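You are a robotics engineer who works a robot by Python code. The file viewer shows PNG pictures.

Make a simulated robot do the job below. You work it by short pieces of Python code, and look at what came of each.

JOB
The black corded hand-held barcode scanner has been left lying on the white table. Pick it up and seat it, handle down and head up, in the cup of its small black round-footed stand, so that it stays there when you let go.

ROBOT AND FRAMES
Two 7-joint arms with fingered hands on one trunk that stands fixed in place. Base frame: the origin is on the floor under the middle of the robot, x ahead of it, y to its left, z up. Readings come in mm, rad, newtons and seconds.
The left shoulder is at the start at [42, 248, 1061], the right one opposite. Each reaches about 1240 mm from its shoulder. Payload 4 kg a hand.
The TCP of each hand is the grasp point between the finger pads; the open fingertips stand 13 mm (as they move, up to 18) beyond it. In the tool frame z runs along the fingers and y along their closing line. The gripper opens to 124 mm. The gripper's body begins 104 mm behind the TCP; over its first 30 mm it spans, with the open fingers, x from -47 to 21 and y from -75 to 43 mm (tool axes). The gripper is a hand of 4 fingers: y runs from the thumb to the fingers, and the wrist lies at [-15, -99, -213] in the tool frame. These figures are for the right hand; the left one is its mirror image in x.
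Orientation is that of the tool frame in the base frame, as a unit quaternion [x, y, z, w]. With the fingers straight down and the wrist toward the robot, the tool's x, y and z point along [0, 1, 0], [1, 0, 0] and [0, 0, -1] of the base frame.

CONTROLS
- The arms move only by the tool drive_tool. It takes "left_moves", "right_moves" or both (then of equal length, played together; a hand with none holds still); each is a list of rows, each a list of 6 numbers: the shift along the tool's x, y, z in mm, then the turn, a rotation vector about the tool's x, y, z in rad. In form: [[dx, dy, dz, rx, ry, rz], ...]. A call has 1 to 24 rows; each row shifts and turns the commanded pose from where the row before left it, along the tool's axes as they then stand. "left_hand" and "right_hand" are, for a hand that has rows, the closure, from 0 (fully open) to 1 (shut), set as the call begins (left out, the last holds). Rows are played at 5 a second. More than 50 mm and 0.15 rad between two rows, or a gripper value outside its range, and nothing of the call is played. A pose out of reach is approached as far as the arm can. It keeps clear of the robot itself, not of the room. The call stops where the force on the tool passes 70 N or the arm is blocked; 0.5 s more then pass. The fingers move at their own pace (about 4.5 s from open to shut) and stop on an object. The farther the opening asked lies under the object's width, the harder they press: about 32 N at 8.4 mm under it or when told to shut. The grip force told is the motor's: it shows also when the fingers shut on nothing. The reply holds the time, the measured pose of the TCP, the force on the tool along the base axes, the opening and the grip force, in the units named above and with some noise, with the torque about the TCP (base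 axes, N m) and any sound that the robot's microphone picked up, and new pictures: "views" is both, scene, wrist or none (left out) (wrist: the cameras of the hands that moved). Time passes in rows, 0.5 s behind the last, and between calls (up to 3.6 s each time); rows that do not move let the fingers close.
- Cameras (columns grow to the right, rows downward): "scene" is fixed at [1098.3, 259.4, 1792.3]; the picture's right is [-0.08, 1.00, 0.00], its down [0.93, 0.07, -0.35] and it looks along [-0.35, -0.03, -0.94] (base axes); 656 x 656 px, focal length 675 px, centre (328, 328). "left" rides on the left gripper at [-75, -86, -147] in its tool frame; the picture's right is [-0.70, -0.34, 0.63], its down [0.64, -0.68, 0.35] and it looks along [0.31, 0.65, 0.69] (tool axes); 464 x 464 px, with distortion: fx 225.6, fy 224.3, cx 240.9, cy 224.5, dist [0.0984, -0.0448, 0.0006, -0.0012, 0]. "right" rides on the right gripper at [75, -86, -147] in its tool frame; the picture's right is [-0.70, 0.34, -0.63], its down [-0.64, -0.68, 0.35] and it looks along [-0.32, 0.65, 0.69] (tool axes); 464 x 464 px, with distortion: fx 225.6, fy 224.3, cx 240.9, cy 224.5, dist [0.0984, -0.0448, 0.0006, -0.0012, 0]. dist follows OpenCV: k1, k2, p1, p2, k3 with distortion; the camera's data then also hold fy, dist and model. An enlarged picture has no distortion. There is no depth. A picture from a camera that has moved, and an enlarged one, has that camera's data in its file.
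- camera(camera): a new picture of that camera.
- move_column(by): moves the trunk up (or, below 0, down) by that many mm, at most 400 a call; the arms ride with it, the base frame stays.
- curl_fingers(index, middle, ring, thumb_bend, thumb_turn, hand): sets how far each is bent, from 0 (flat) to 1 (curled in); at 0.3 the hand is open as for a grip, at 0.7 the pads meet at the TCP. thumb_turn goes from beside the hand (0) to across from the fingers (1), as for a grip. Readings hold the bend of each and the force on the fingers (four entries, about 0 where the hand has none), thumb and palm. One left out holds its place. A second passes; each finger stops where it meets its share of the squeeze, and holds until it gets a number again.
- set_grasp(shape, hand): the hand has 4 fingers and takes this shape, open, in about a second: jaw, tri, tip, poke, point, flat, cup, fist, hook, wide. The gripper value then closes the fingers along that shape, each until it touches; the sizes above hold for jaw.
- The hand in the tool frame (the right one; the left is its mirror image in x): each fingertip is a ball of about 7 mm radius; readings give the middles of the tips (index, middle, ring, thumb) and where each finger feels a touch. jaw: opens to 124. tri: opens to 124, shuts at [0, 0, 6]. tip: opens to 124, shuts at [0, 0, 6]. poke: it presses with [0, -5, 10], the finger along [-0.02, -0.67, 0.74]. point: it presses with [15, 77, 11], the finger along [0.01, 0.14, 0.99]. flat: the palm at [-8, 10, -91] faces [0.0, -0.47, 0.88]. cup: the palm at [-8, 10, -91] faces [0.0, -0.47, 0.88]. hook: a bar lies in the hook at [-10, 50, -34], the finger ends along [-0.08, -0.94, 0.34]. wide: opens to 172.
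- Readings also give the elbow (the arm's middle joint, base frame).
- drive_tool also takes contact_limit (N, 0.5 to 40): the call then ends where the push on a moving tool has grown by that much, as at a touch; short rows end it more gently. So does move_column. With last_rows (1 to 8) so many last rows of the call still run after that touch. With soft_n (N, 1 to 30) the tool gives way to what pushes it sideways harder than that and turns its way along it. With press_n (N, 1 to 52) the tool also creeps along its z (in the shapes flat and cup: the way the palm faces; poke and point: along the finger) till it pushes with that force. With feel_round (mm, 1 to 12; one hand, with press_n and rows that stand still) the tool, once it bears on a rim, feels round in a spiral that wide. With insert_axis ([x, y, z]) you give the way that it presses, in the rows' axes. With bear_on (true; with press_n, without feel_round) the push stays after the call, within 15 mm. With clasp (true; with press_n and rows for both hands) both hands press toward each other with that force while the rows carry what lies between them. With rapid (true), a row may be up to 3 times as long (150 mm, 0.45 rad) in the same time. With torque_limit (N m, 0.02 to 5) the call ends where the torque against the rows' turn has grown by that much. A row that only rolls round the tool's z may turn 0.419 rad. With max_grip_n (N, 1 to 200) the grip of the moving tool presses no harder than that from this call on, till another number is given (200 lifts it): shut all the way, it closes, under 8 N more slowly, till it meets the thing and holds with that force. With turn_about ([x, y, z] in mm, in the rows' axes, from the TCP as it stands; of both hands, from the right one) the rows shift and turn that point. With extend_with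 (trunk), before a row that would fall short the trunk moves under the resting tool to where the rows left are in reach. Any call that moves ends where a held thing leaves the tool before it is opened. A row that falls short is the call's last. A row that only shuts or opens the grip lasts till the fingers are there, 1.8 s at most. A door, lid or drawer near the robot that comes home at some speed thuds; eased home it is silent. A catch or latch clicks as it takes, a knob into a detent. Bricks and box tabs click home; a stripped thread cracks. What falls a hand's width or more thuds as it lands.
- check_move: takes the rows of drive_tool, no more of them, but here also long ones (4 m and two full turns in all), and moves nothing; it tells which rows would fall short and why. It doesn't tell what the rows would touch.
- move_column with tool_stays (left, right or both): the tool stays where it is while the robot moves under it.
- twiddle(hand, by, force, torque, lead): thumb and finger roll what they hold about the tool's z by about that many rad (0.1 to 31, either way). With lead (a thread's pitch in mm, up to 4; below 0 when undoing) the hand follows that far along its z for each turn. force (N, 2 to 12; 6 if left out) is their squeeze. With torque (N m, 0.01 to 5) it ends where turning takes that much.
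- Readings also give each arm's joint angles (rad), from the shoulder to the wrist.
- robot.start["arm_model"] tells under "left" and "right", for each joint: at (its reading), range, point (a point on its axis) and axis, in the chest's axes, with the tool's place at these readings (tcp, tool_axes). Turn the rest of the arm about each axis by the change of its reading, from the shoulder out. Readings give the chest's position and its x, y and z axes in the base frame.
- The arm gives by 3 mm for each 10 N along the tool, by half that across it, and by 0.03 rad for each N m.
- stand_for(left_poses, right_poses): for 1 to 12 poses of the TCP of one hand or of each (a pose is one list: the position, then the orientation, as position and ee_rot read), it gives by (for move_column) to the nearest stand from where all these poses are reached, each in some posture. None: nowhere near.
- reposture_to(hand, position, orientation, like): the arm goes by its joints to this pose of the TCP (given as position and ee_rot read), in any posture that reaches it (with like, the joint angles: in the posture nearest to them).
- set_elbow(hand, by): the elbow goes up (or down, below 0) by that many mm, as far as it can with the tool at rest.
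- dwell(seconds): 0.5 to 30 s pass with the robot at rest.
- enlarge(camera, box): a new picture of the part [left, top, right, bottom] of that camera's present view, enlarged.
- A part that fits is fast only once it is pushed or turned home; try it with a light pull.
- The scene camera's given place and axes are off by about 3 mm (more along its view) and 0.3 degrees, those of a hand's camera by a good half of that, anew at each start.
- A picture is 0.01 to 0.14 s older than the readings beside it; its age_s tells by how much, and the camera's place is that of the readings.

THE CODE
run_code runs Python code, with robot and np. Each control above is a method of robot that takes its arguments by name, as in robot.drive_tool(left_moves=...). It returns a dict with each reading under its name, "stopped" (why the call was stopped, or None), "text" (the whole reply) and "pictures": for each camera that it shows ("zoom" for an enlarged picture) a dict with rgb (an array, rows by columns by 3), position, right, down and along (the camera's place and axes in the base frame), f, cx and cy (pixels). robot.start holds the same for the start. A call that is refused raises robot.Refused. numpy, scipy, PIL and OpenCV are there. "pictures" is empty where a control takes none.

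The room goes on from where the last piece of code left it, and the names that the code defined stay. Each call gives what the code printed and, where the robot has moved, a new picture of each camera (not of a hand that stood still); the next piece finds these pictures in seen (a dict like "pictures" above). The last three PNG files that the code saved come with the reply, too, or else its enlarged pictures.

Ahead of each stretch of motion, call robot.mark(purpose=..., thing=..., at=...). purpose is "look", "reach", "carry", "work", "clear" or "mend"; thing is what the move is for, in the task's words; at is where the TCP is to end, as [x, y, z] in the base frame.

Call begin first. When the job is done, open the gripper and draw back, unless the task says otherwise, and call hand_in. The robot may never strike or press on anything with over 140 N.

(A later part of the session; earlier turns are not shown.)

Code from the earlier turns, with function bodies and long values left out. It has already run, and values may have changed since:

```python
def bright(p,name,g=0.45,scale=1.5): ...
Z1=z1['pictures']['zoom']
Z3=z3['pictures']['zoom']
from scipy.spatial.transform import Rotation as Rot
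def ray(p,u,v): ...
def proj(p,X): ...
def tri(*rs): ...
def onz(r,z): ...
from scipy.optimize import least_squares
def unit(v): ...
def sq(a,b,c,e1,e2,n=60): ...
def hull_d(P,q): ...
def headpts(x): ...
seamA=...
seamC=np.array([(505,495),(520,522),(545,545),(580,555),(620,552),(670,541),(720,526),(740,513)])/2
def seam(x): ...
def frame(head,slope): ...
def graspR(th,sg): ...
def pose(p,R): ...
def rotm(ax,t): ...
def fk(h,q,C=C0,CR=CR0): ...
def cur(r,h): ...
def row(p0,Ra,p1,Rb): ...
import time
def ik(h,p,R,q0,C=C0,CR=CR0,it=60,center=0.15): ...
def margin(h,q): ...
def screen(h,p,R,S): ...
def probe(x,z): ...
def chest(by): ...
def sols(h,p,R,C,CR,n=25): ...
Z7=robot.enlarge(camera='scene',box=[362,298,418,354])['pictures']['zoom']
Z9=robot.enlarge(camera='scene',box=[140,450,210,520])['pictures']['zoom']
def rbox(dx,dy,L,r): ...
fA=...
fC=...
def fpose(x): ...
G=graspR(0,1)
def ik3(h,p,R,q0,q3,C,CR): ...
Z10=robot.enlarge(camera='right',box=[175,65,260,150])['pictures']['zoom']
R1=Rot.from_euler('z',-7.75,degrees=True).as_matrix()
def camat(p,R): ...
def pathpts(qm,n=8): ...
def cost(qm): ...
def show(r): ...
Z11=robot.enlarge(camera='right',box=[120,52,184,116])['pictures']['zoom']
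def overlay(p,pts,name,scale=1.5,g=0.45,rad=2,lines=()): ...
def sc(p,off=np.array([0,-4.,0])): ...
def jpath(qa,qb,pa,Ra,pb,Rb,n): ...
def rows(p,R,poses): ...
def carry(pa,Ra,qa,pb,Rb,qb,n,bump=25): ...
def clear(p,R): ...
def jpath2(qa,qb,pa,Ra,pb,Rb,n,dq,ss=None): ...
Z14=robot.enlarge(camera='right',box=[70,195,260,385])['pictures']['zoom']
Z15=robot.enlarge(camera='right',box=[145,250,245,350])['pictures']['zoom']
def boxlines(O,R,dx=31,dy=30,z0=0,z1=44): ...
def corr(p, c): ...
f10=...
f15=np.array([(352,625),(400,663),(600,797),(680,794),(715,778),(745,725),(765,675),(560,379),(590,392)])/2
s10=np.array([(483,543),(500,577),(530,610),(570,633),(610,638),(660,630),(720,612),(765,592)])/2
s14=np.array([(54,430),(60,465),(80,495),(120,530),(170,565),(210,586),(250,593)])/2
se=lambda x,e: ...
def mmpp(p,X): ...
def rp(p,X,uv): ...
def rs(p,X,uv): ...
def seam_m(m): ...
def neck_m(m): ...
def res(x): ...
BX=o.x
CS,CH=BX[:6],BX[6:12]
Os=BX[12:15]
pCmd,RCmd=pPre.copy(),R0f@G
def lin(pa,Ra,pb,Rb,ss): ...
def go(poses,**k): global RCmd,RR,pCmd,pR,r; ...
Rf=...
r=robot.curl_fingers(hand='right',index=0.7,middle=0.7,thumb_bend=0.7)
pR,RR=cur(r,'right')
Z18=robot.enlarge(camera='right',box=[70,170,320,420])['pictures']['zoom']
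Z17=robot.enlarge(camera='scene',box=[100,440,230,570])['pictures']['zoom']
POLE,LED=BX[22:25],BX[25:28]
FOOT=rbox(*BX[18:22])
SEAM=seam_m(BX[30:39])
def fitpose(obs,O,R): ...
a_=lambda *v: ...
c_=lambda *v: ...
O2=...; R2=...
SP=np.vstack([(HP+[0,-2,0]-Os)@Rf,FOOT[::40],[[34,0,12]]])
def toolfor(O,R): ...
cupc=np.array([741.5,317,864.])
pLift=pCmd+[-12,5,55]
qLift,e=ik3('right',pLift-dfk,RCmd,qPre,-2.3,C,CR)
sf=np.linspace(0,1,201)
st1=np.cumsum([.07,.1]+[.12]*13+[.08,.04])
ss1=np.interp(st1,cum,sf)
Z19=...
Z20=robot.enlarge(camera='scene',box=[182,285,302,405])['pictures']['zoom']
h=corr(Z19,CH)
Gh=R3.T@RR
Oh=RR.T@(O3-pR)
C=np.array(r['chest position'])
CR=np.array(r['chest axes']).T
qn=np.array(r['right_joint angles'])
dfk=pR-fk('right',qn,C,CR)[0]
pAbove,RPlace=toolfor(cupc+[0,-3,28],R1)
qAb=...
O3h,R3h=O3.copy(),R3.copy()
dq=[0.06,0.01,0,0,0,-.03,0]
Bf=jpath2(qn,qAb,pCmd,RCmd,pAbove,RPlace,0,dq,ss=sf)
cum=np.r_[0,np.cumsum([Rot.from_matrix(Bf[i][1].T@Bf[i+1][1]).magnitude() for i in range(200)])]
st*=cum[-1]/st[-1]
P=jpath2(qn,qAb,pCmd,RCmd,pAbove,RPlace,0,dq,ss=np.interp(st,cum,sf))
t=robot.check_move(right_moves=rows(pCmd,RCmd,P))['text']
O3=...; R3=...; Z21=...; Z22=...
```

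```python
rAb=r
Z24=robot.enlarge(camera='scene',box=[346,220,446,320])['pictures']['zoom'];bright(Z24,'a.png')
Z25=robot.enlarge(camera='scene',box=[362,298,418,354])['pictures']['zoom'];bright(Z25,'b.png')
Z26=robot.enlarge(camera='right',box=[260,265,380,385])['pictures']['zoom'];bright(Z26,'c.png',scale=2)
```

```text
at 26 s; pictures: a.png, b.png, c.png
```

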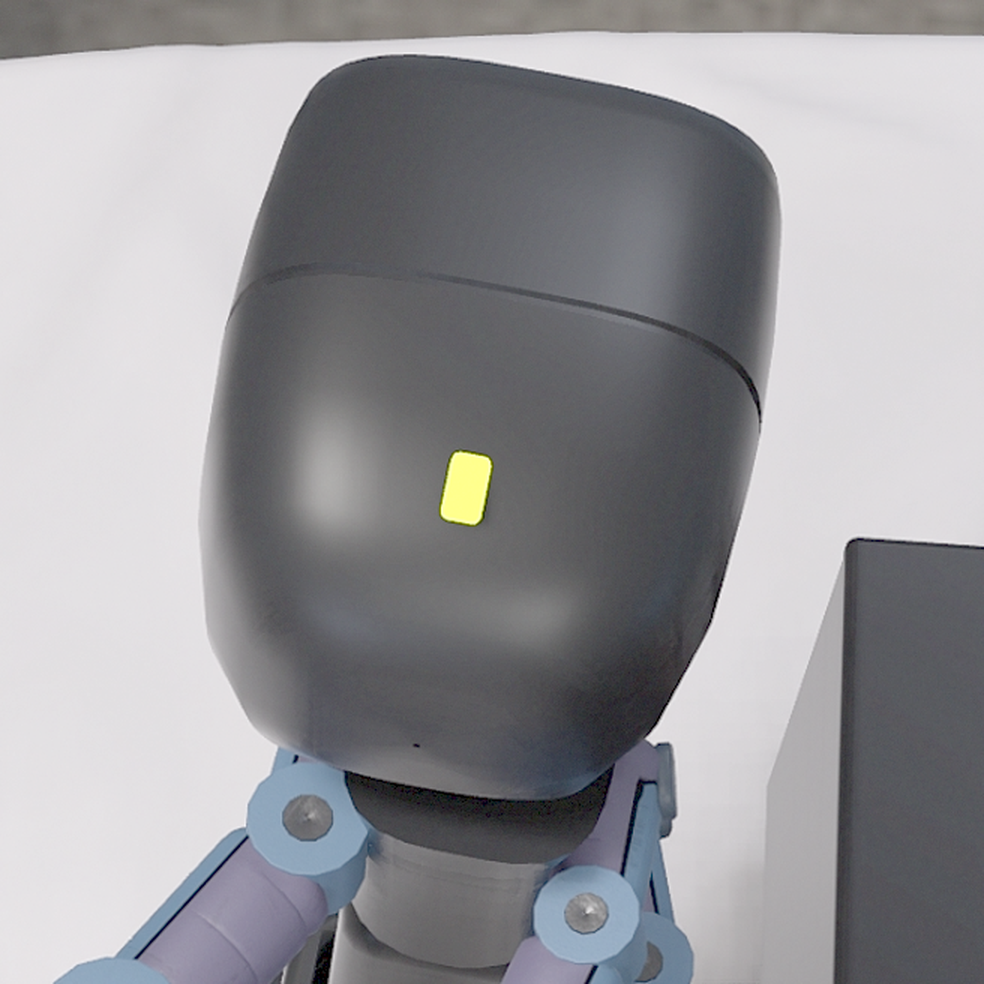

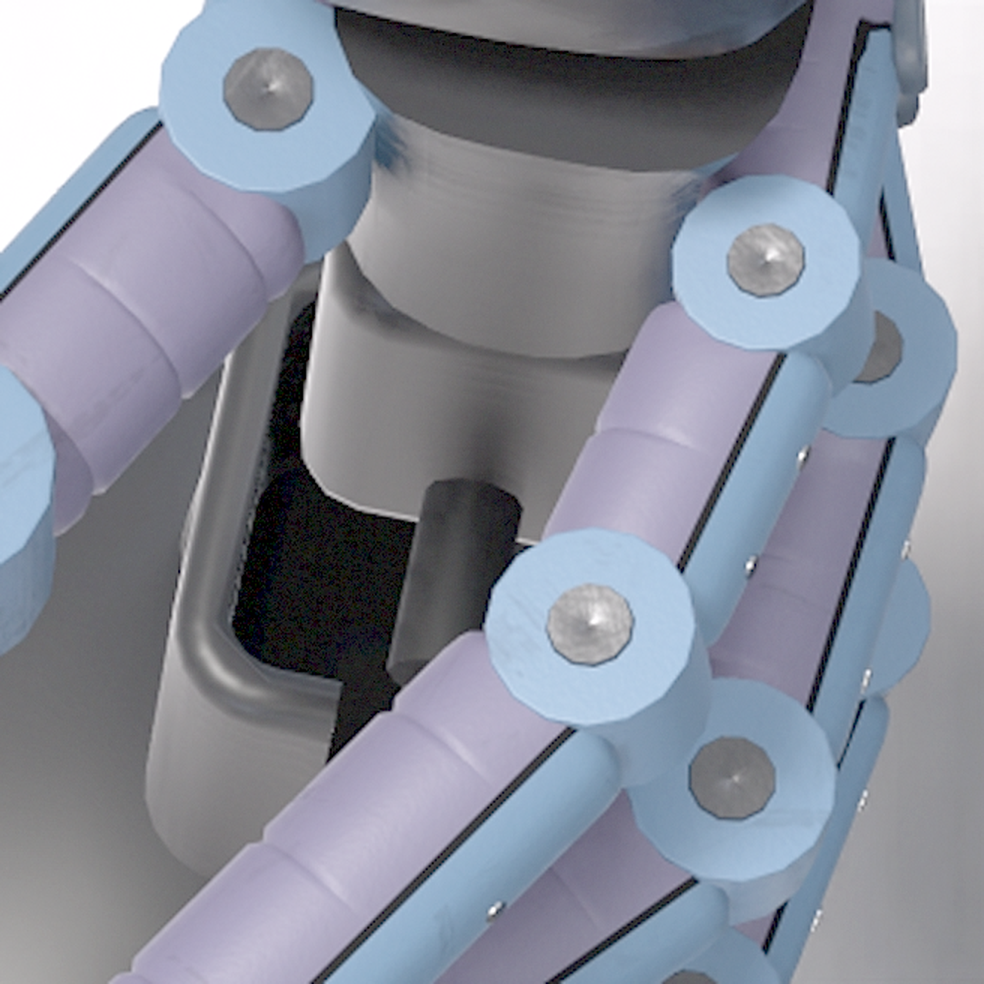

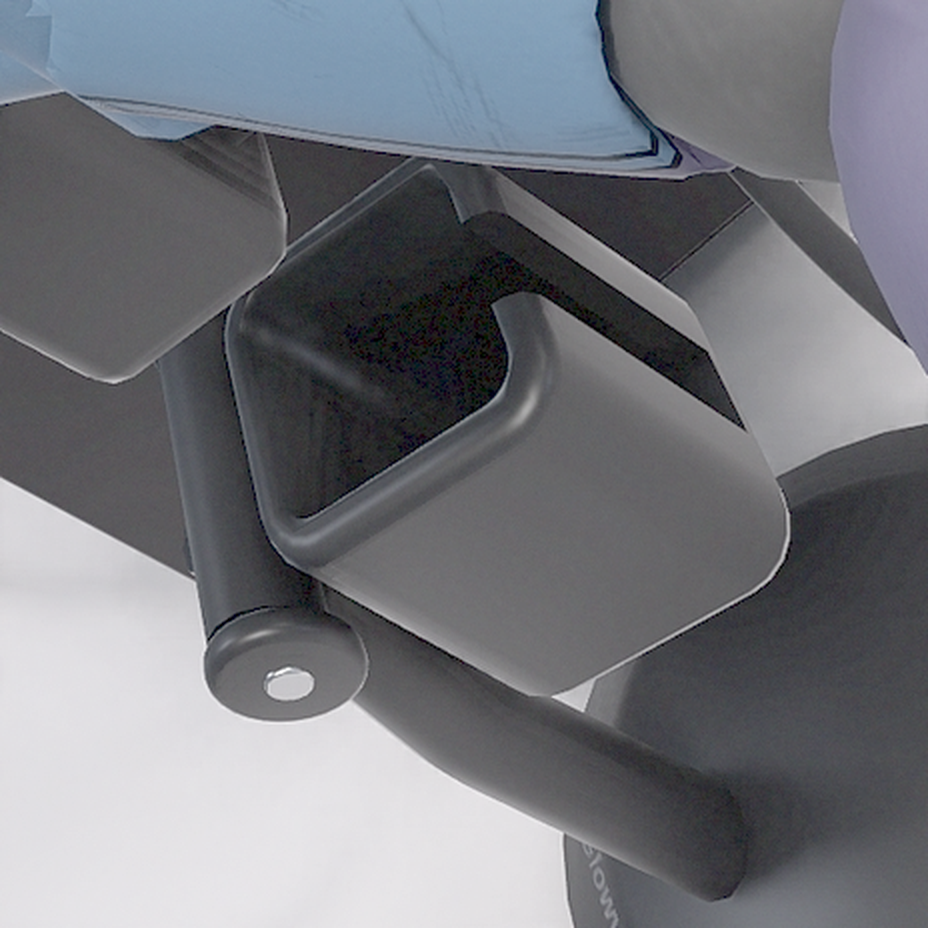

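```python
def rrect(dx,dy,rc,n=7):
    out=[]
    for k,(sx,sy) in enumerate(((1,1),(-1,1),(-1,-1),(1,-1))):
        t=np.linspace(0,np.pi/2,n)+k*np.pi/2
        out.append(np.stack([sx*(dx/2-rc)+rc*np.cos(t),sy*(dy/2-rc)+rc*np.sin(t)],1))
    return np.vstack(out)
def ring(dx,dy,rc,ins,z): P=rrect(dx-2*ins,dy-2*ins,rc-ins);return np.c_[P,np.full(len(P),z)]
def cup_out(m):
    dx,dy,rc,H,w=m[:5]
    return np.vstack([ring(dx,dy,rc,0,-H)]+[ring(dx,dy,rc,w/2*(1-np.cos(t)),-w/2*(1-np.sin(t))) for t in np.linspace(0,np.pi/2,5)])
def foot_m(m):
    dx,dy,L,rc,re=m
    return np.vstack([ring(dx,dy,rc,re*(1-np.cos(t)),z+sg*re*(1-np.sin(t))) for t in np.linspace(0,np.pi/2,5) for z,sg in ((0,1),(L,-1))])
# (camera, shot, state, part, pixels, weight)
OBS=[(Z1,'s',0,'pole',a_(346,577),1),(Z3,0,0,'pole',c_(636,310),1),(Z10,1,0,'pole',c_(671,307),1),(Z14,3,0,'pole',c_(350,339),1.5),
(Z1,'s',0,'led',a_(215,748),.7),(Z14,3,0,'led',c_(189,265),.7),(Z9,'s',0,'srb',a_(720,263),1),(Z3,0,0,'srb',c_(237,448),1),(Z10,1,0,'srb',c_(194,455),1),
(Z9,'s',0,'srt',a_(743,180),1),(Z3,0,0,'srt',c_(231,410),1),(Z10,1,0,'srt',c_(196,394),1),(Z9,'s',0,'foot',fA,1),(Z3,0,0,'foot',fC,1),(Z10,1,0,'foot',f10,1),(Z15,3,0,'foot',f15,1.5),
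(Z1,'s',0,'seam',seamA,.7),(Z3,0,0,'seam',seamC,.7),(Z10,1,0,'seam',s10,.7),(Z14,3,0,'seam',s14,.7),
(Z18,4,1,'pole',c_(446,156),1.5),(Z18,4,1,'seam',c_((116,320),(128,350),(165,386),(230,426),(300,468),(350,486),(400,483)),1),(Z18,4,1,'foot',c_((615,452),(670,493),(735,539),(790,517),(828,487),(831,460)),1.5),
(Z17,'s',1,'pole',a_(234,517),1),(Z17,'s',1,'led',a_(142,715),.7),(Z17,'s',1,'seam',a_((105,775),(170,822),(240,857),(290,866),(350,848),(420,790),(490,713),(520,660)),.7),
(Z19,5,2,'pole',c_(420,199),1.5),(Z19,5,2,'seam',c_((93,385),(102,415),(135,445),(210,487),(290,525),(345,540),(395,533)),1),(Z19,5,2,'foot',c_((622,475),(680,511),(742,546),(795,523),(834,492),(835,465)),1.5),
(Z20,'s',2,'foot',a_((600,643),(680,690),(760,735),(800,727),(850,695),(885,610),(892,555),(770,470),(720,441)),1),(Z20,'s',2,'srb',a_(803,535),.7),(Z20,'s',2,'srt',a_(814,452),.7),(Z20,'s',2,'seam',a_((60,545),(100,590),(180,640),(240,662),(290,667),(350,657),(410,635)),.7),
(Z21,6,3,'pole',c_(389,190),1.5),(Z21,6,3,'seam',c_((88,365),(97,398),(135,430),(200,464),(280,495),(335,506),(372,498)),1),
(Z22,6,3,'foot',c_((165,289),(250,337),(340,384),(400,415),(425,419),(480,385),(540,341),(585,303),(592,275),(582,225),(573,185)),2),
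(Z24,'s',3,'pole',a_(416,745),1.5),(Z24,'s',3,'led',a_(466,488),1),(Z24,'s',3,'seam',a_((232,315),(260,282),(310,267),(420,274),(550,297),(670,328),(730,361),(760,410)),1),
(Z25,'s',3,'foot',a_((320,280),(308,365),(301,440),(312,477),(340,500),(400,517),(530,541)),2),(Z25,'s',3,'srb',a_(470,498),1.5),(Z25,'s',3,'srt',a_(436,670),1),
(Z7,'s','c','out',a_((213,400),(172,645),(147,785),(165,850),(240,888),(500,942),(590,922),(630,845),(675,650),(716,440),(690,340),(600,300),(400,259),(300,261)),2),
(Z7,'s','c','in',a_((268,430),(236,600),(262,662),(320,679),(520,720),(590,722),(632,625),(672,440)),1),
(Z11,2,'c','out',c_((255,330),(400,329),(550,332),(620,366),(690,408),(729,480),(728,720),(705,781),(600,779),(430,773),(300,733),(245,690),(229,620),(222,400)),1.5),
(Z26,6,'c','out',c_((330,584),(430,640),(520,690),(600,672),(700,622),(765,584),(789,525),(760,455),(710,352),(670,290),(580,228),(500,175),(380,184),(310,238),(226,340),(245,450),(265,530)),2),
(Z7,'s','c','screw',a_(214,180),1),(Z11,2,'c','screw',c_(446,227),1.5),(Z26,6,'c','screw',c_(290,684),1.5),
(Z7,'s','c','sb1',a_(299,893),1),(Z26,6,'c','sb1',c_(745,430),1),(Z7,'s','c','sb2',a_(433,918),1),(Z26,6,'c','sb2',c_(709,352),1),(Z11,2,'c','sb2',c_(410,772),.5)]
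POS=[(Os,Rf),(O2,R2),(O3h,R3h),(O3,R3)]
def bundle(OBS,POS,nshot,init=None):
    V=dict(cs=np.zeros(6),ch=np.zeros(6),foot=np.array([33,30,46,6,4.]),pole=POLE,led=LED,sr=BX[28:30],seam=BX[30:39],cup=np.array([45,42,8,42,4,5.9]),screw=np.array([-30,-24,-11.]),cpose=np.zeros(6))
    for i in range(nshot):V['sh%d'%i]=np.zeros(6)
    for i in range(len(POS)):V['p%d'%i]=np.zeros(6)
    if init: V.update({k:v for k,v in init.items() if k in V})
    keys=list(V);sz=np.cumsum([0]+[len(V[k]) for k in keys]);un=lambda x:{k:x[sz[i]:sz[i+1]] for i,k in enumerate(keys)}
    S6=np.array([1,1,1,.01,.01,.01])
    def pz(v,O,R): return O+v[:3],Rot.from_rotvec(v[3:]*.01).as_matrix()@R
    def parts(x):
        v=un(x);m=v['cup']
        M=dict(pole=v['pole'],led=v['led'],srb=np.array([v['foot'][0]/2,0,v['sr'][0]]),srt=np.array([v['sr'][1],0,v['sr'][0]]),foot=foot_m(v['foot']),seam=seam_m(v['seam']),
           out=cup_out(m),screw=v['screw'],sb1=np.array([m[0]/2,-m[5],-m[3]]),sb2=np.array([m[0]/2,m[5],-m[3]]));M['in']=ring(m[0],m[1],m[2],m[4],-m[4]/2)
        PS={i:pz(v['p%d'%i],*POS[i]) for i in range(len(POS))};PS['c']=pz(v['cpose'],cupc,R1)
        o=[];cc={}
        for cam,sh,st,part,uv,w in OBS:
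            if id(cam) not in cc: cc[id(cam)]=corr(cam,(v['cs'] if sh=='s' else v['ch']+v['sh%d'%sh])*S6)
            O,R=PS[st];o.append(w*(rp if M[part].ndim==1 else rs)(cc[id(cam)],np.atleast_2d(M[part])@R.T+O,uv))
        o+=[.35*v['cs']/[3,3,5,.5,.5,.5],.35*v['ch']/[1.5,1.5,2.5,.3,.3,.3],v['cpose'][3:5]*.35/1.5]+[.35*v['sh%d'%i]/[.8,.8,.8,.25,.25,.25] for i in range(nshot)]
        return o,PS
    o=least_squares(lambda x:np.concatenate(parts(x)[0]),np.concatenate([V[k] for k in keys]),x_scale='jac',max_nfev=15)
    return un(o.x),*parts(o.x)
t0=time.time();V,oo,PS=bundle(OBS,POS,7);print(time.time()-t0)
for k in V: print(k,V[k])
for ob,e in zip(OBS,oo):
    if np.abs(e).max()>.7: print(ob[1:4],e.round(1))
Oc,Rc=PS['c'];On,Rn=PS[3]
print('cup',Oc,Rot.from_matrix(Rc).as_euler('xyz',degrees=True));print('foot in cup frame',Rc.T@(On-Oc),np.degrees(Rot.from_matrix(Rc.T@Rn).as_rotvec()))
```

```text
11.447149515151978
cs [-2.408  1.926 -4.941  0.075 -0.162 -0.289]
ch [-0.7    0.004  0.     0.06   0.057  0.202]
foot [32.025 30.201 45.684  6.268  6.439]
pole [ 16.148  -8.246 112.413]
led [ -6.367  -8.198 142.189]
sr [12.089 31.876]
seam [-32.743  -8.46  110.216  -0.01   -0.045   0.008  34.662  36.346   0.61 ]
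cup [43.481 42.154  8.73  42.942  4.681  5.926]
screw [-28.69  -25.321  -8.695]
cpose [ 0.513 -0.593 -2.329  0.904 -1.233 -0.192]
sh0 [ 0.138  0.252  0.124 -0.052  0.124 -0.068]
sh1 [ 0.108 -0.274 -0.125  0.136 -0.061  0.188]
sh2 [-0.326 -0.537  0.792  0.074 -0.163 -0.042]
sh3 [-0.232  0.181 -0.236 -0.102  0.078  0.274]
sh4 [ 0.762 -0.018  0.18   0.017  0.143 -0.021]
sh5 [-0.445  0.381 -0.631  0.042 -0.099 -0.208]
sh6 [-0.204  0.015 -0.104 -0.074  0.018  0.017]
p0 [-0.198 -0.819  0.951  0.355  1.638  0.302]
p1 [-1.249 -0.995 -1.335  0.692  2.705 -1.32 ]
p2 [ 0.113  0.63  -1.8    2.18   1.285  0.785]
p3 [-1.925  5.144 -1.96   1.321 -1.611 -1.295]
(3, 0, 'seam') [-0.8  0.   0.5  0.7  0.6  0.3 -0.5]
('s', 2, 'seam') [-0.2  0.3  0.7  0.4  0.  -0.3 -0.2]
('s', 'c', 'out') [ 0.6 -0.8  0.2  0.6  0.2  0.3 -0.  -0.  -0.3 -0.3 -0.5  0.3  0.5 -1. ]
('s', 'c', 'in') [-0.1 -0.4 -0.6 -0.2 -0.2 -0.1  0.6  0.9]
(6, 'c', 'out') [-1.  -0.3  0.2 -0.7  0.7  1.   0.6 -0.7 -0.4  0.2  0.5  0.4 -0.7 -1.1  0.1  1.1  0.5]
(6, 'c', 'sb1') [1.4 1.3]
('s', 'c', 'sb2') [0.1 0.8]
(6, 'c', 'sb2') [0.8 0.7]
(2, 'c', 'sb2') [-2.5 -0.9]
cup [742.013 316.407 861.671] [ 0.609 -0.629 -7.863]
foot in cup frame [-0.93   1.828 27.49 ] [ 0.22  -0.565 -0.476]
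at 26 s; pictures: none, as the robot has not moved
```

```python
S6=np.array([1,1,1,.01,.01,.01]);CS=V['cs']*S6;CH=V['ch']*S6
def cuplines(O,R):
    m=V['cup'];cl=lambda P:np.vstack([P,P[:1]])@R.T+O
    return [cl(ring(*m[:3],0,-m[4]/2)),cl(ring(*m[:3],m[4],-m[4]/2)),cl(ring(*m[:3],0,-m[3]))]
def footlines(O,R):
    m=V['foot'];cl=lambda P:np.vstack([P,P[:1]])@R.T+O
    return [cl(ring(m[0],m[1],m[3],0,m[4])),cl(ring(m[0],m[1],m[3],0,m[2]-m[4]))]
overlay(corr(Z26,CH+V['sh6']*S6),[],'a.png',scale=2,lines=cuplines(Oc,Rc)+footlines(On,Rn))
overlay(corr(Z7,CS),[],'b.png',lines=cuplines(Oc,Rc))
overlay(corr(Z11,CH+V['sh2']*S6),[],'c.png',scale=2,lines=cuplines(Oc,Rc))
```

```text
at 26 s; pictures: a.png, b.png, c.png
```

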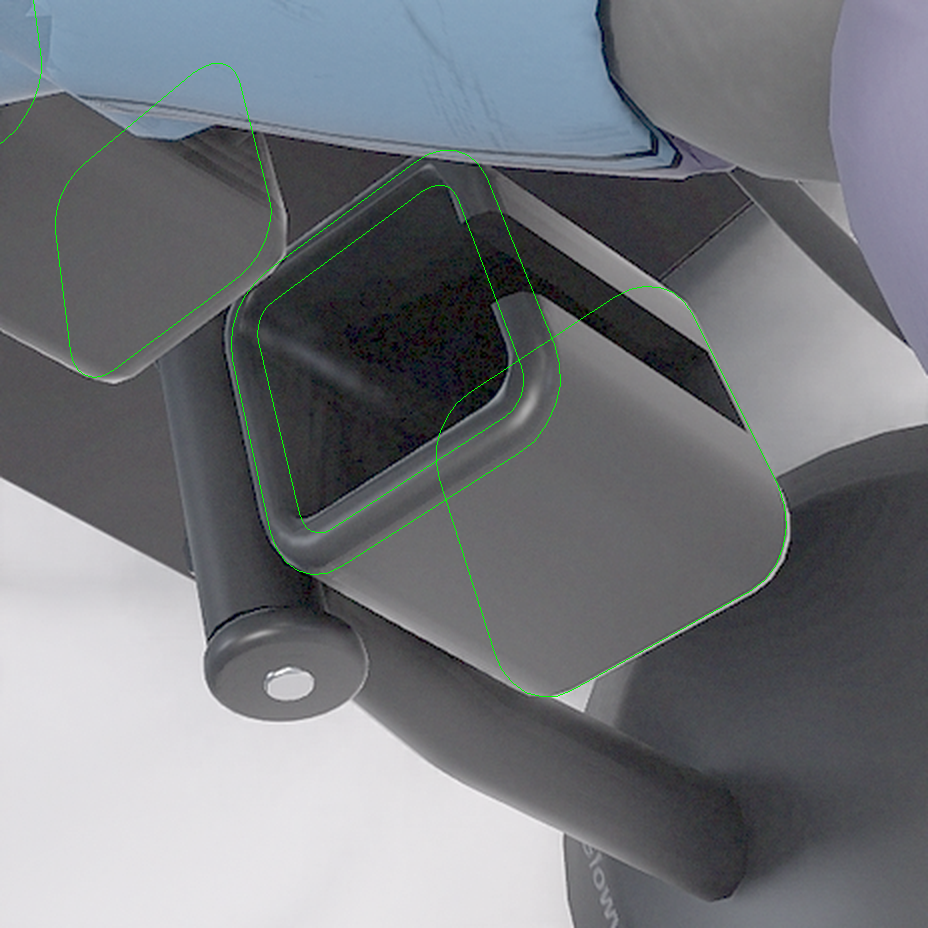

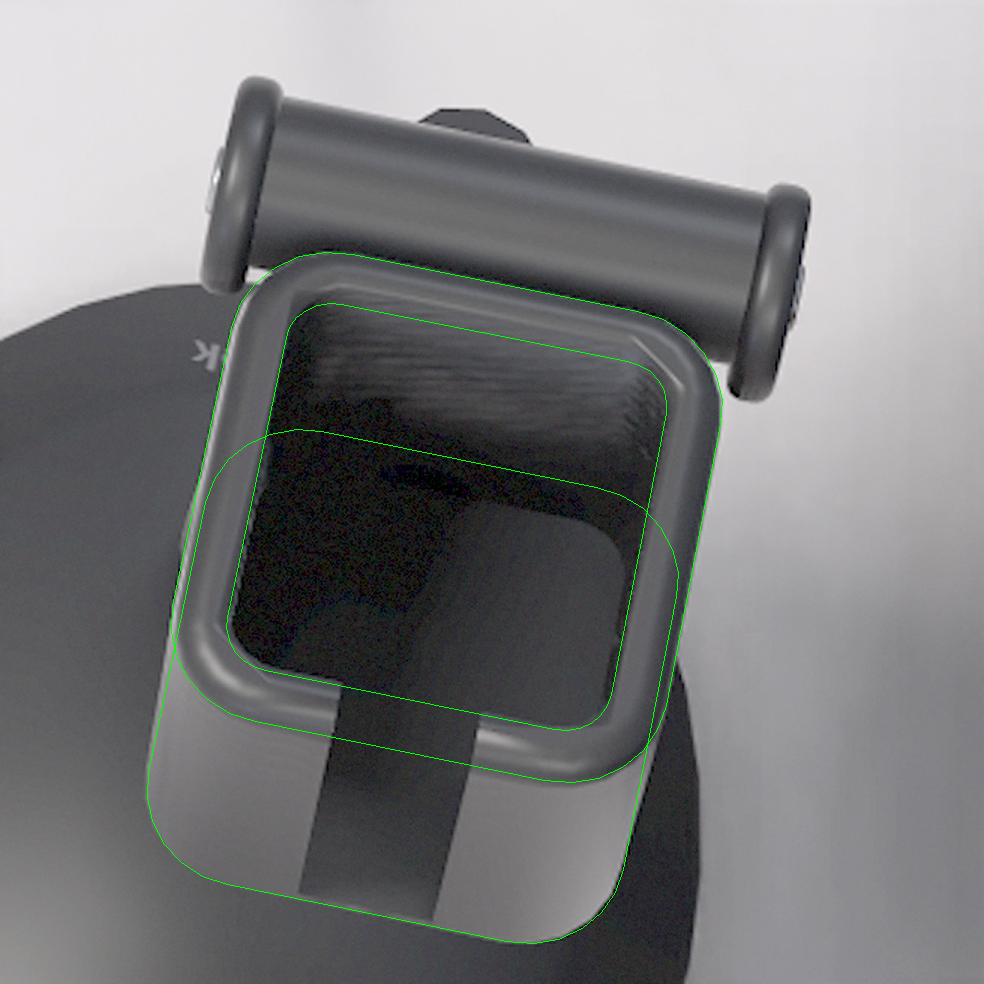

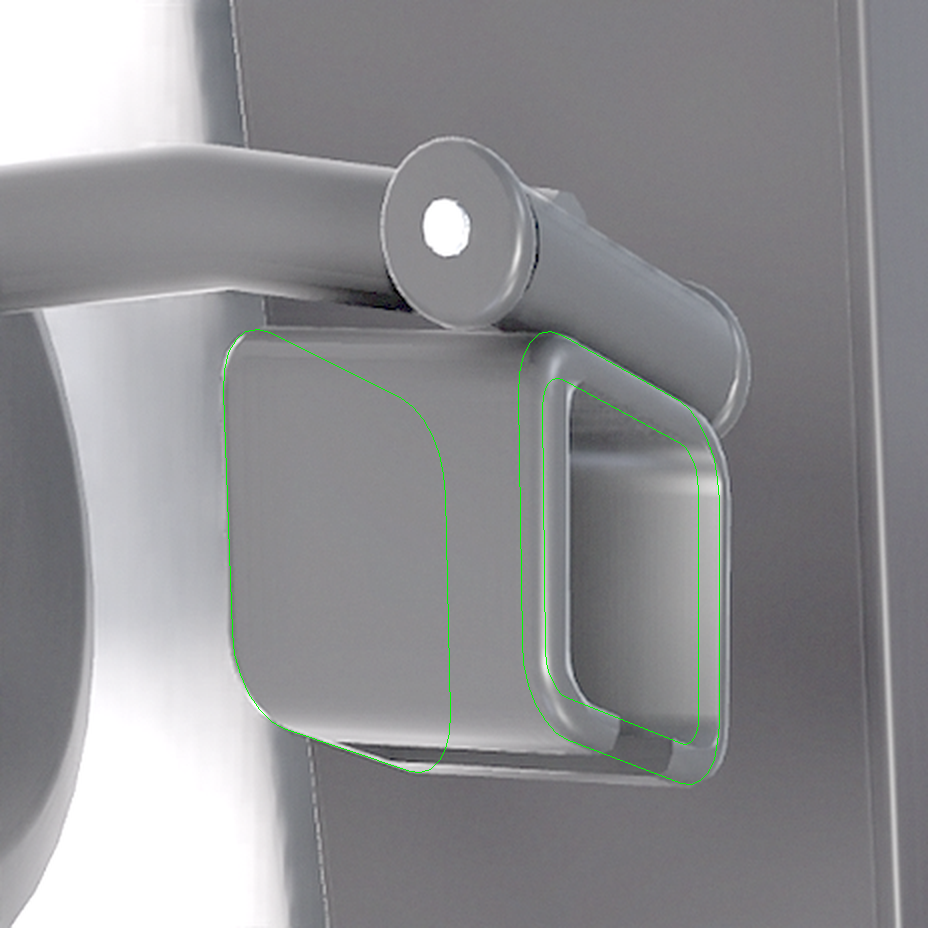

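```python
Rt=Rot.from_euler('xyz',[0.4,-0.4,-7.85],degrees=True).as_matrix()
def shifted(On,Rn,Ot,Rt):
    D=Rt@Rn.T;return Ot+D@(pCmd-On),D@RCmd
pT,RT=shifted(On,Rn,Oc+Rc@[0,0,1.],Rt)
P=lin(pCmd,RCmd,pT,RT,[.2,.45,.7,.9,1])
t=robot.check_move(right_moves=rows(pCmd,RCmd,P+[(pT-[0,0,44],RT)]))['text'];print(t)
Gh=Rn.T@RR;Oh=RR.T@(On-pR)
def looks():
    global Za,Zb,Zc,Zd
    Za=robot.enlarge(camera='right',box=[220,260,340,380])['pictures']['zoom']
    Zb=robot.enlarge(camera='scene',box=[362,298,418,354])['pictures']['zoom']
    Zc=robot.enlarge(camera='scene',box=[346,220,446,320])['pictures']['zoom']
    O,R=pR+RR@Oh,RR@Gh.T;print('foot by arm',Rc.T@(O-Oc),np.degrees(Rot.from_matrix(Rc.T@R).as_rotvec()))
    overlay(corr(Za,CH+V['sh6']*S6),[Oc+Rc@V['screw']],'a.png',scale=2,lines=cuplines(Oc,Rc)[:1]+footlines(O,R)[:1],rad=3)
    overlay(corr(Zb,CS),[O+R@[V['foot'][0]/2,0,V['sr'][0]],O+R@[V['sr'][1],0,V['sr'][0]]],'b.png',lines=cuplines(Oc,Rc)[:1]+footlines(O,R)[:1],rad=3)
    overlay(corr(Zc,CS),[O+R@V['pole'],O+R@V['led']],'c.png',rad=3)
if t.startswith('every'):
    robot.mark(purpose='carry',thing='barcode scanner',at=[float(v) for v in pT-[0,0,40]])
    go(P,contact_limit=4);looks()
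```

```text
every row is in reach
right fingertips at the last pose, as now bent (base frame): [[742.0, 335.0, 892.0], [738.0, 336.0, 871.0], [752.0, 336.0, 852.0], [724.0, 299.0, 886.0]]
stopped None
clock: 27.2
right_position: [735.0, 305.7, 923.7]
right_ee_rot: [-0.222, -0.639, -0.16, 0.719]
right_ft_force: [-0.3, 0.9, -1.4]
right_moment: [0.0, -0.05, 0.02]
right_grip_width: 25.7
right_gripper_force: 15.9
right_shape: fingers
right_bend: [0.53, 0.53, 0.51, 0.68, 1.0]
right_finger forces: [7.6, 7.1, 1.0, 0.0, 16.0, 0.0]
right_fingertips: [[13.8, 27.2, 10.9], [-6.9, 27.3, 13.2], [-24.4, 37.3, -0.4], [3.8, -11.6, 7.4]]
right_touch: [[14.1, 24.3, 7.9], [-6.5, 23.7, 11.2], [-25.9, 31.9, -2.5], [5.2, -3.8, 0.0]]
right_joint angles: [2.082, 0.133, -1.901, 1.239, 0.45, 0.923, 2.995]
right_elbow: [592.2, -282.8, 1006.7]
right joints allow a turn about the tool's z of: [0.175, -1.92]
trunk travel left (down, up): [-105.0, 373.0]
chest position: [46.6, 4.3, 935.8]
chest axes: [[0.9436, -0.0013, -0.331], [0.0, 1.0, -0.0038], [0.331, 0.0036, 0.9436]]
err [ 0.151 -0.764 -1.794] [-0.003 -0.002  0.004]
foot by arm [-1.179 -0.064  0.107] [-0.342  0.445  0.089]
at 27 s; pictures: scene, right, a.png, b.png, c.png
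```

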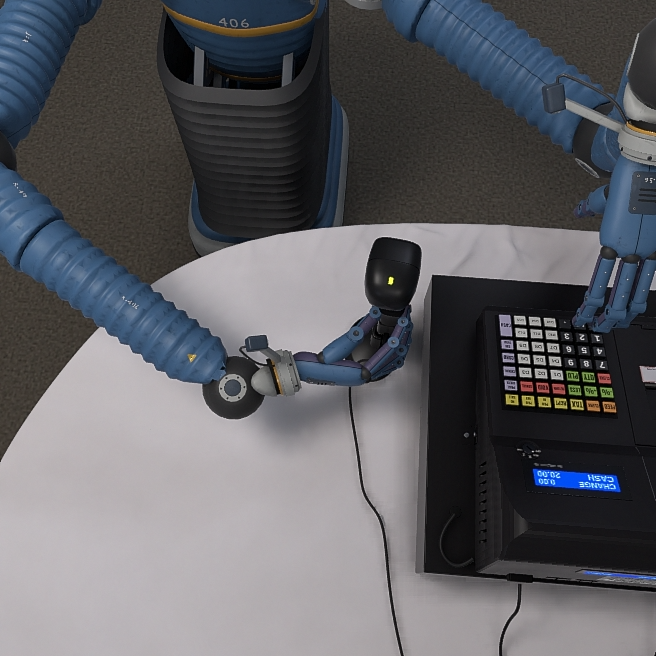

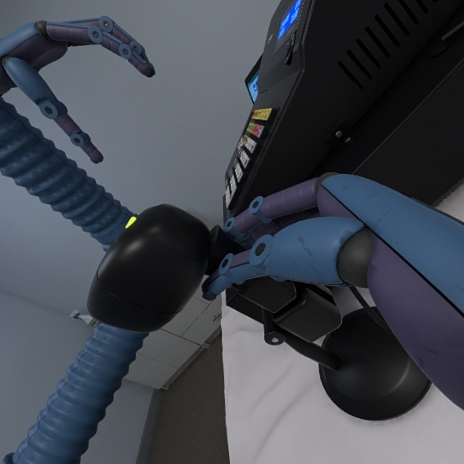

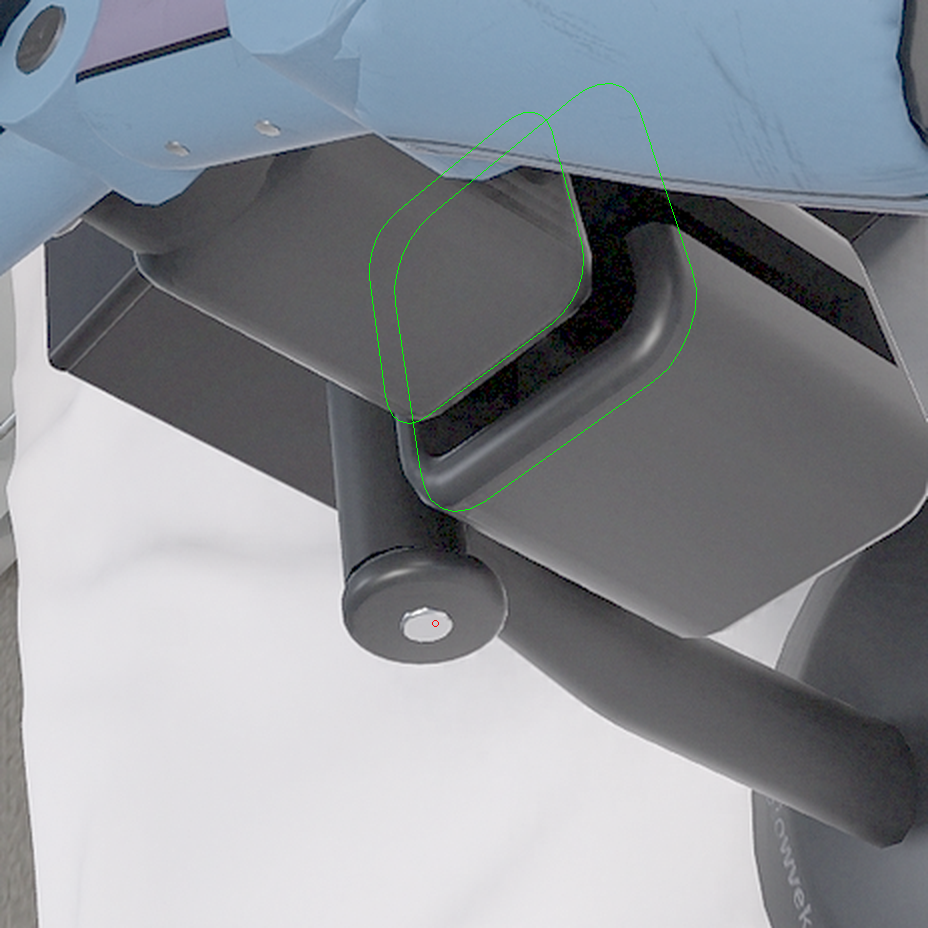

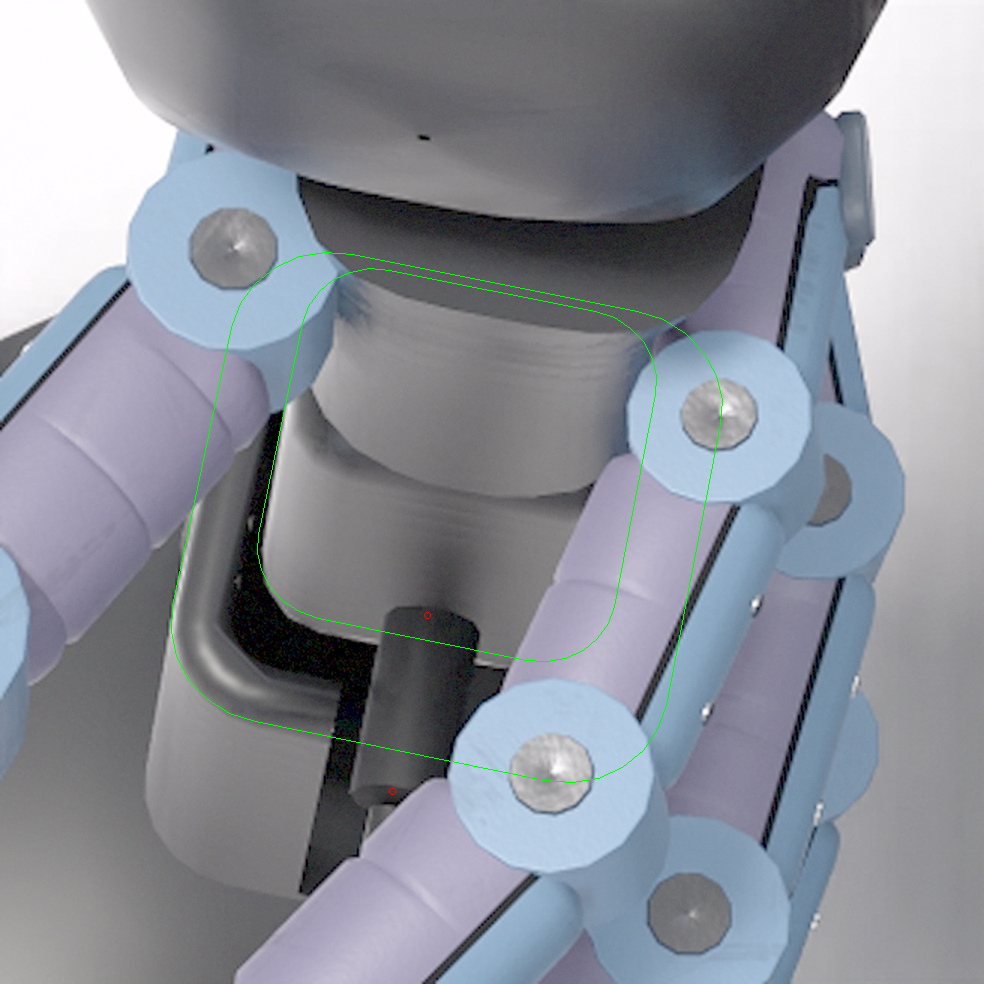

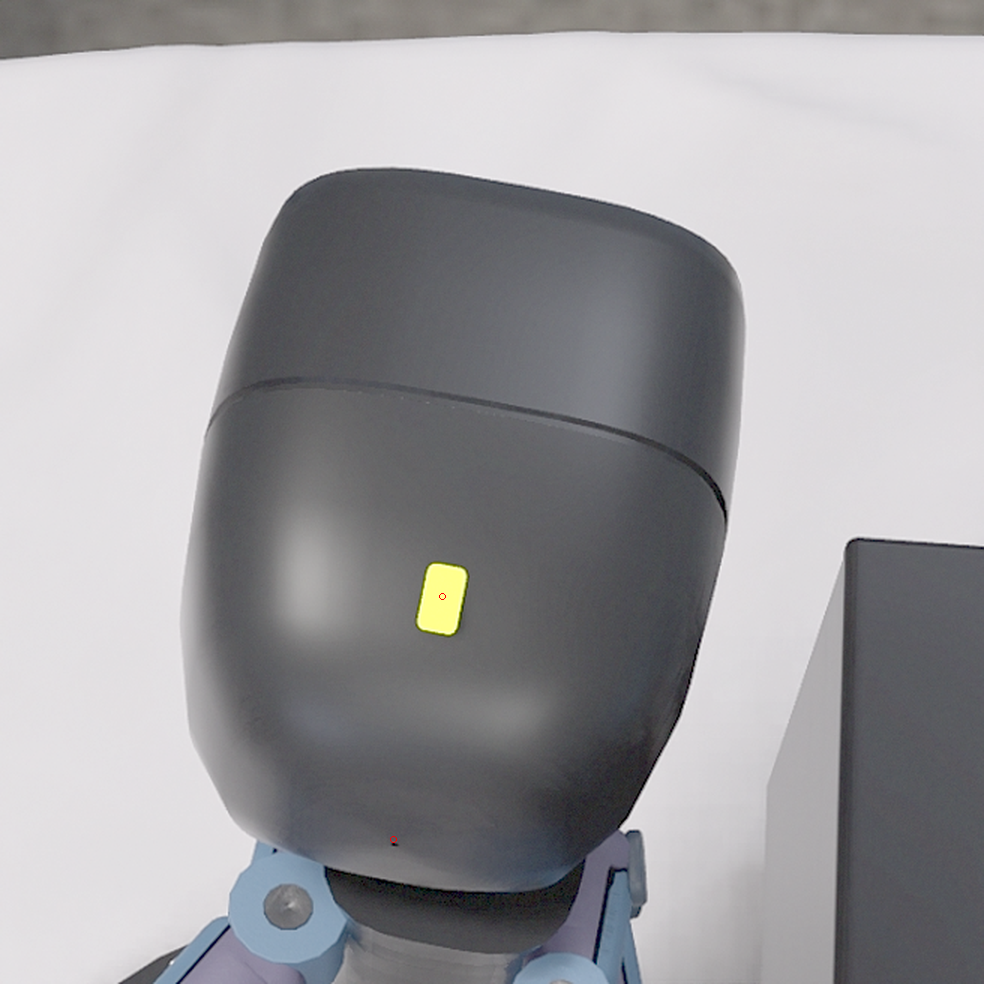

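```python
robot.mark(purpose='carry',thing='barcode scanner',at=[float(v) for v in pCmd-[0,0,39]])
P=[(pCmd+Rt@np.array(d),RCmd) for d in ([.5,-.3,-3],[.5,-.3,-7],[.5,-.3,-11],[.5,-.3,-15],[.5,-.3,-19])]
go(P,contact_limit=4);looks()
```

```text
stopped None
clock: 28.7
right_position: [735.9, 305.7, 904.7]
right_ee_rot: [-0.222, -0.639, -0.16, 0.719]
right_ft_force: [-0.1, 0.0, -2.6]
right_moment: [0.0, -0.04, 0.01]
right_grip_width: 25.7
right_gripper_force: 15.4
right_shape: fingers
right_bend: [0.53, 0.53, 0.51, 0.68, 1.0]
right_finger forces: [7.7, 7.1, 1.0, 0.0, 16.0, 0.1]
right_fingertips: [[13.8, 27.2, 10.9], [-6.9, 27.3, 13.2], [-24.4, 37.3, -0.4], [3.8, -11.6, 7.4]]
right_touch: [[14.2, 24.2, 9.5], [-6.4, 24.2, 11.5], [-26.3, 31.8, -2.4], [4.2, -4.7, -0.4]]
right_joint angles: [2.059, 0.131, -1.904, 1.234, 0.442, 0.925, 2.978]
right_elbow: [590.0, -283.6, 994.7]
right joints allow a turn about the tool's z of: [0.175, -1.92]
trunk travel left (down, up): [-105.0, 373.0]
chest position: [46.6, 4.3, 935.8]
chest axes: [[0.9437, -0.0013, -0.3309], [0.0, 1.0, -0.0038], [0.3309, 0.0036, 0.9436]]
err [ 0.448 -0.512 -1.796] [-0.003 -0.002  0.004]
foot by arm [ -0.496  -0.143 -18.902] [-0.342  0.445  0.089]
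at 29 s; pictures: scene, right, a.png, b.png, c.png
```

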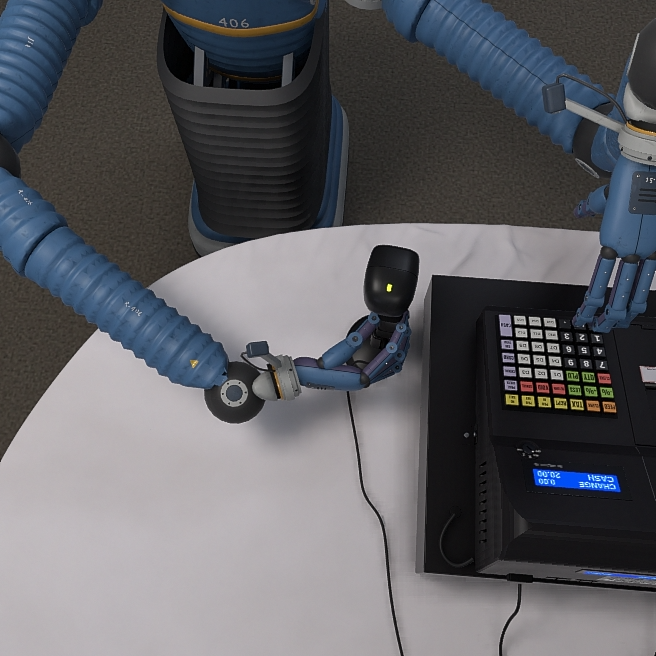

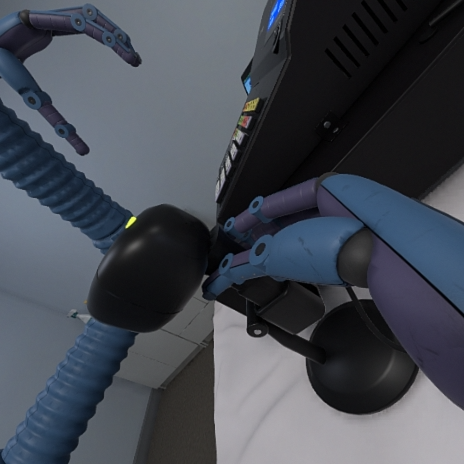

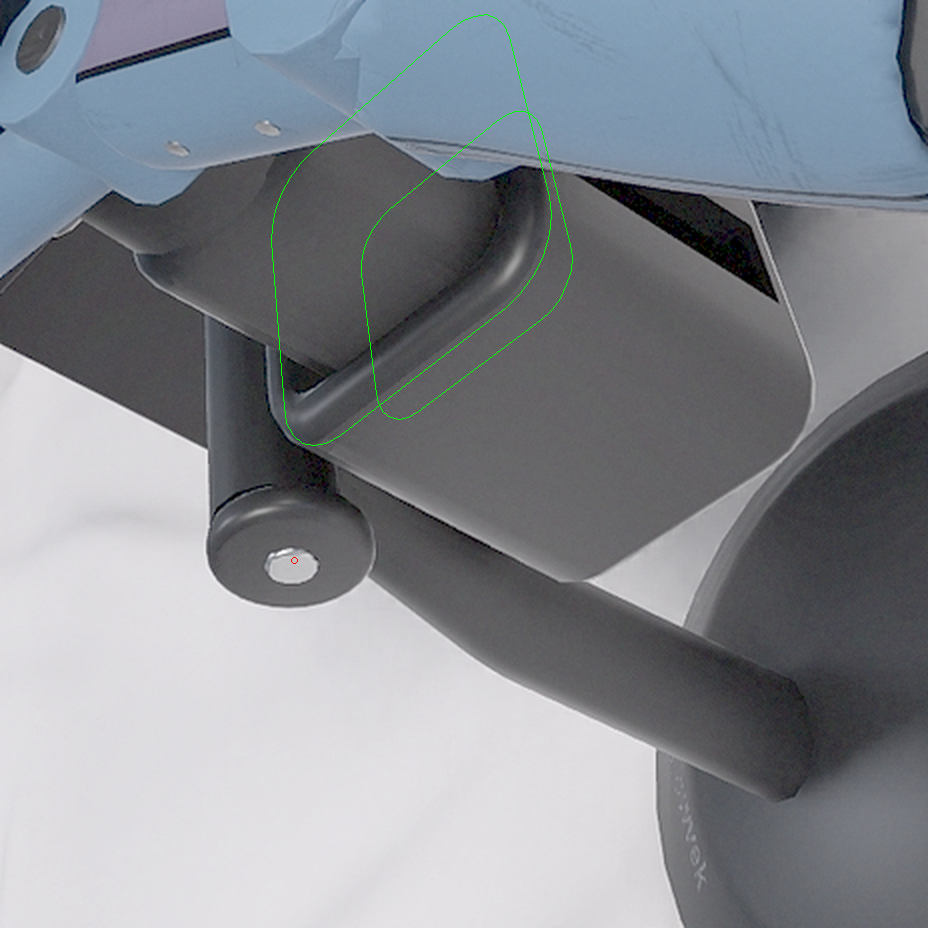

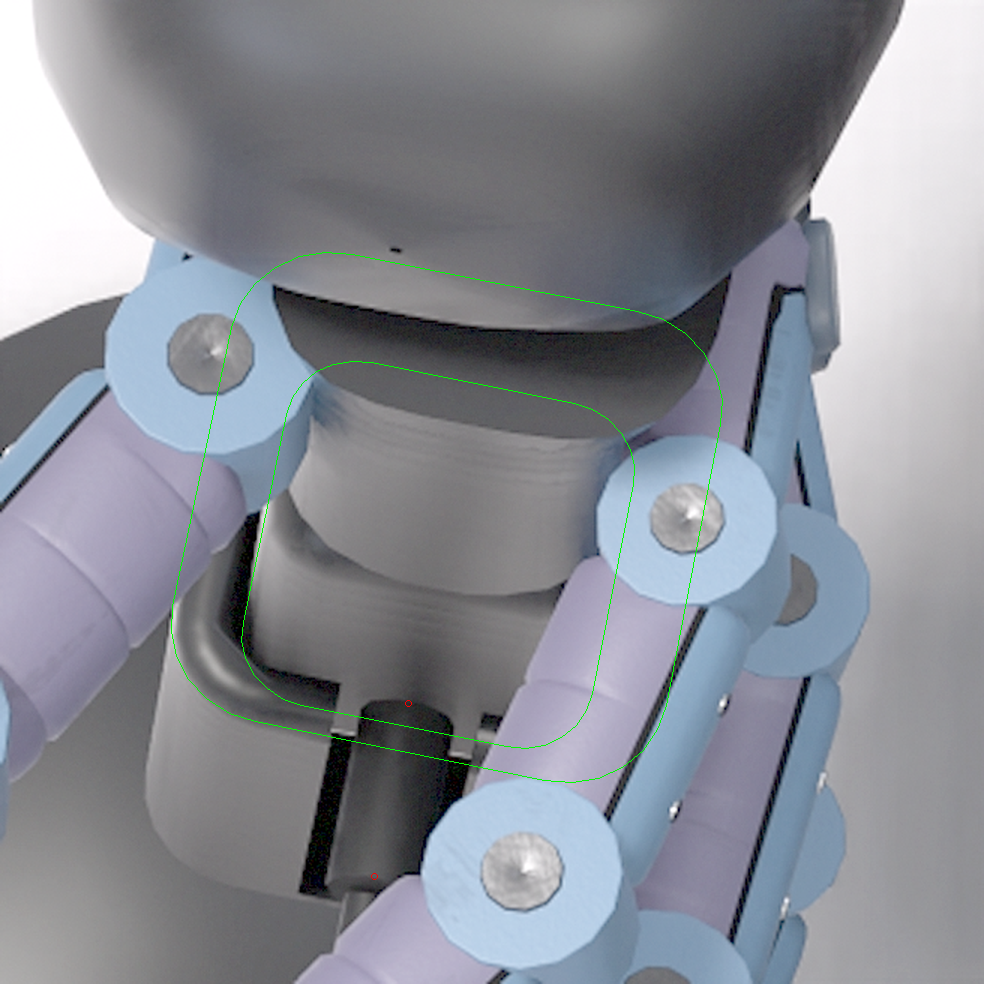

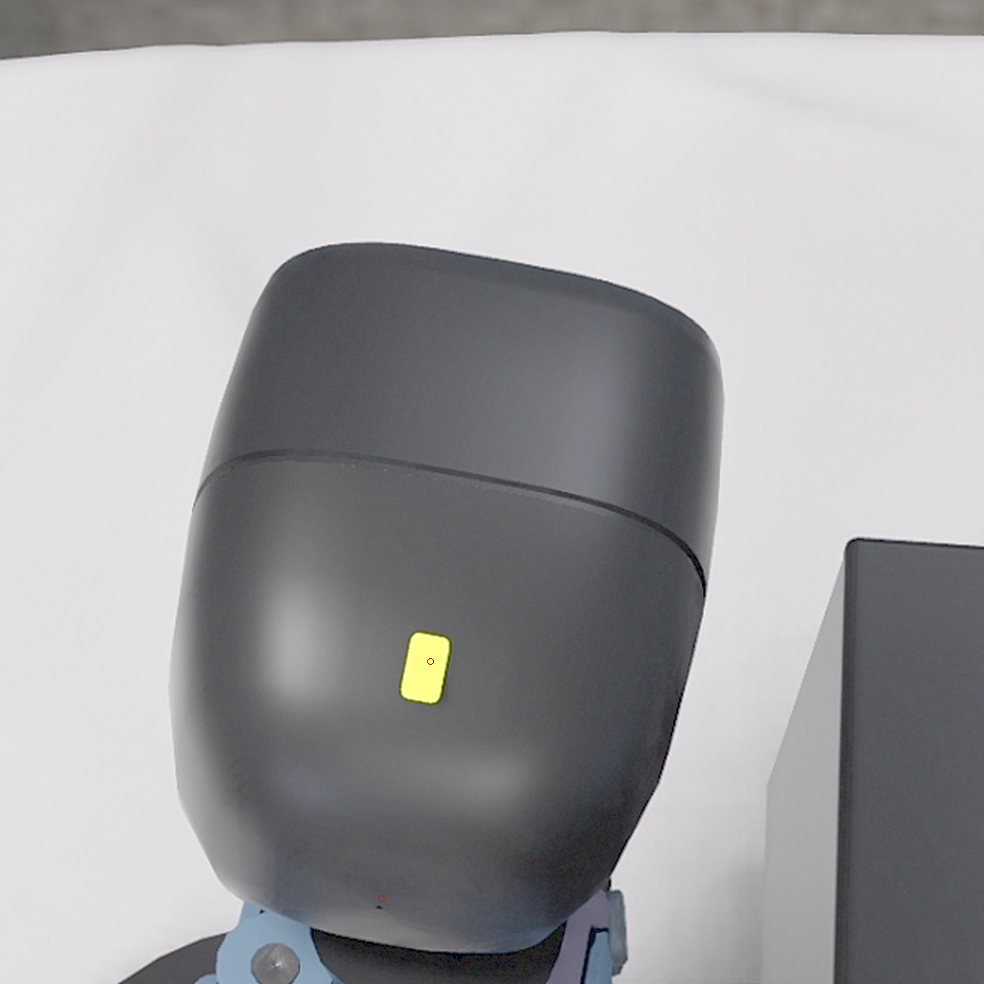

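```python
r=robot.curl_fingers(hand='right',ring=0.41);show(r);pR,RR=cur(r,'right');looks()
print('tips in cup frame',(np.array(r['right_fingertips'])@RR.T+pR-Oc)@Rc)
```

```text
stopped None
clock: 29.6
right_position: [735.6, 305.5, 904.6]
right_ee_rot: [-0.222, -0.638, -0.16, 0.719]
right_ft_force: [-0.5, -0.3, -2.5]
right_mean force: [0.01, -0.35, -1.75]
right_moment: [-0.02, -0.01, -0.01]
right_grip_width: 25.7
right_gripper_force: 16.8
right_shape: fingers
right_bend: [0.53, 0.53, 0.4, 0.68, 1.0]
right_finger forces: [8.4, 7.8, 0.0, 0.0, 16.6, 0.0]
right_fingertips: [[13.8, 27.2, 10.9], [-7.0, 28.2, 13.2], [-26.0, 54.2, 0.1], [3.3, -11.8, 6.6]]
right_touch: [[14.0, 23.4, 8.1], [-6.9, 24.6, 10.5], -, [4.2, -3.6, 0.0]]
right_joint angles: [2.059, 0.133, -1.904, 1.234, 0.442, 0.925, 2.978]
right_elbow: [590.0, -283.6, 994.7]
trunk travel left (down, up): [-105.0, 373.0]
chest position: [46.6, 4.2, 935.8]
chest axes: [[0.9437, -0.0013, -0.3309], [0.0, 1.0, -0.0038], [0.3309, 0.0036, 0.9437]]
foot by arm [ -0.853  -0.378 -19.   ] [-0.335  0.529  0.062]
tips in cup frame [[ -1.781  19.087  54.216]
 [ -6.313  19.232  33.762]
 [ 13.203  36.076  10.438]
 [-14.566 -19.038  48.492]]
at 30 s; pictures: scene, a.png, b.png, c.png
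```

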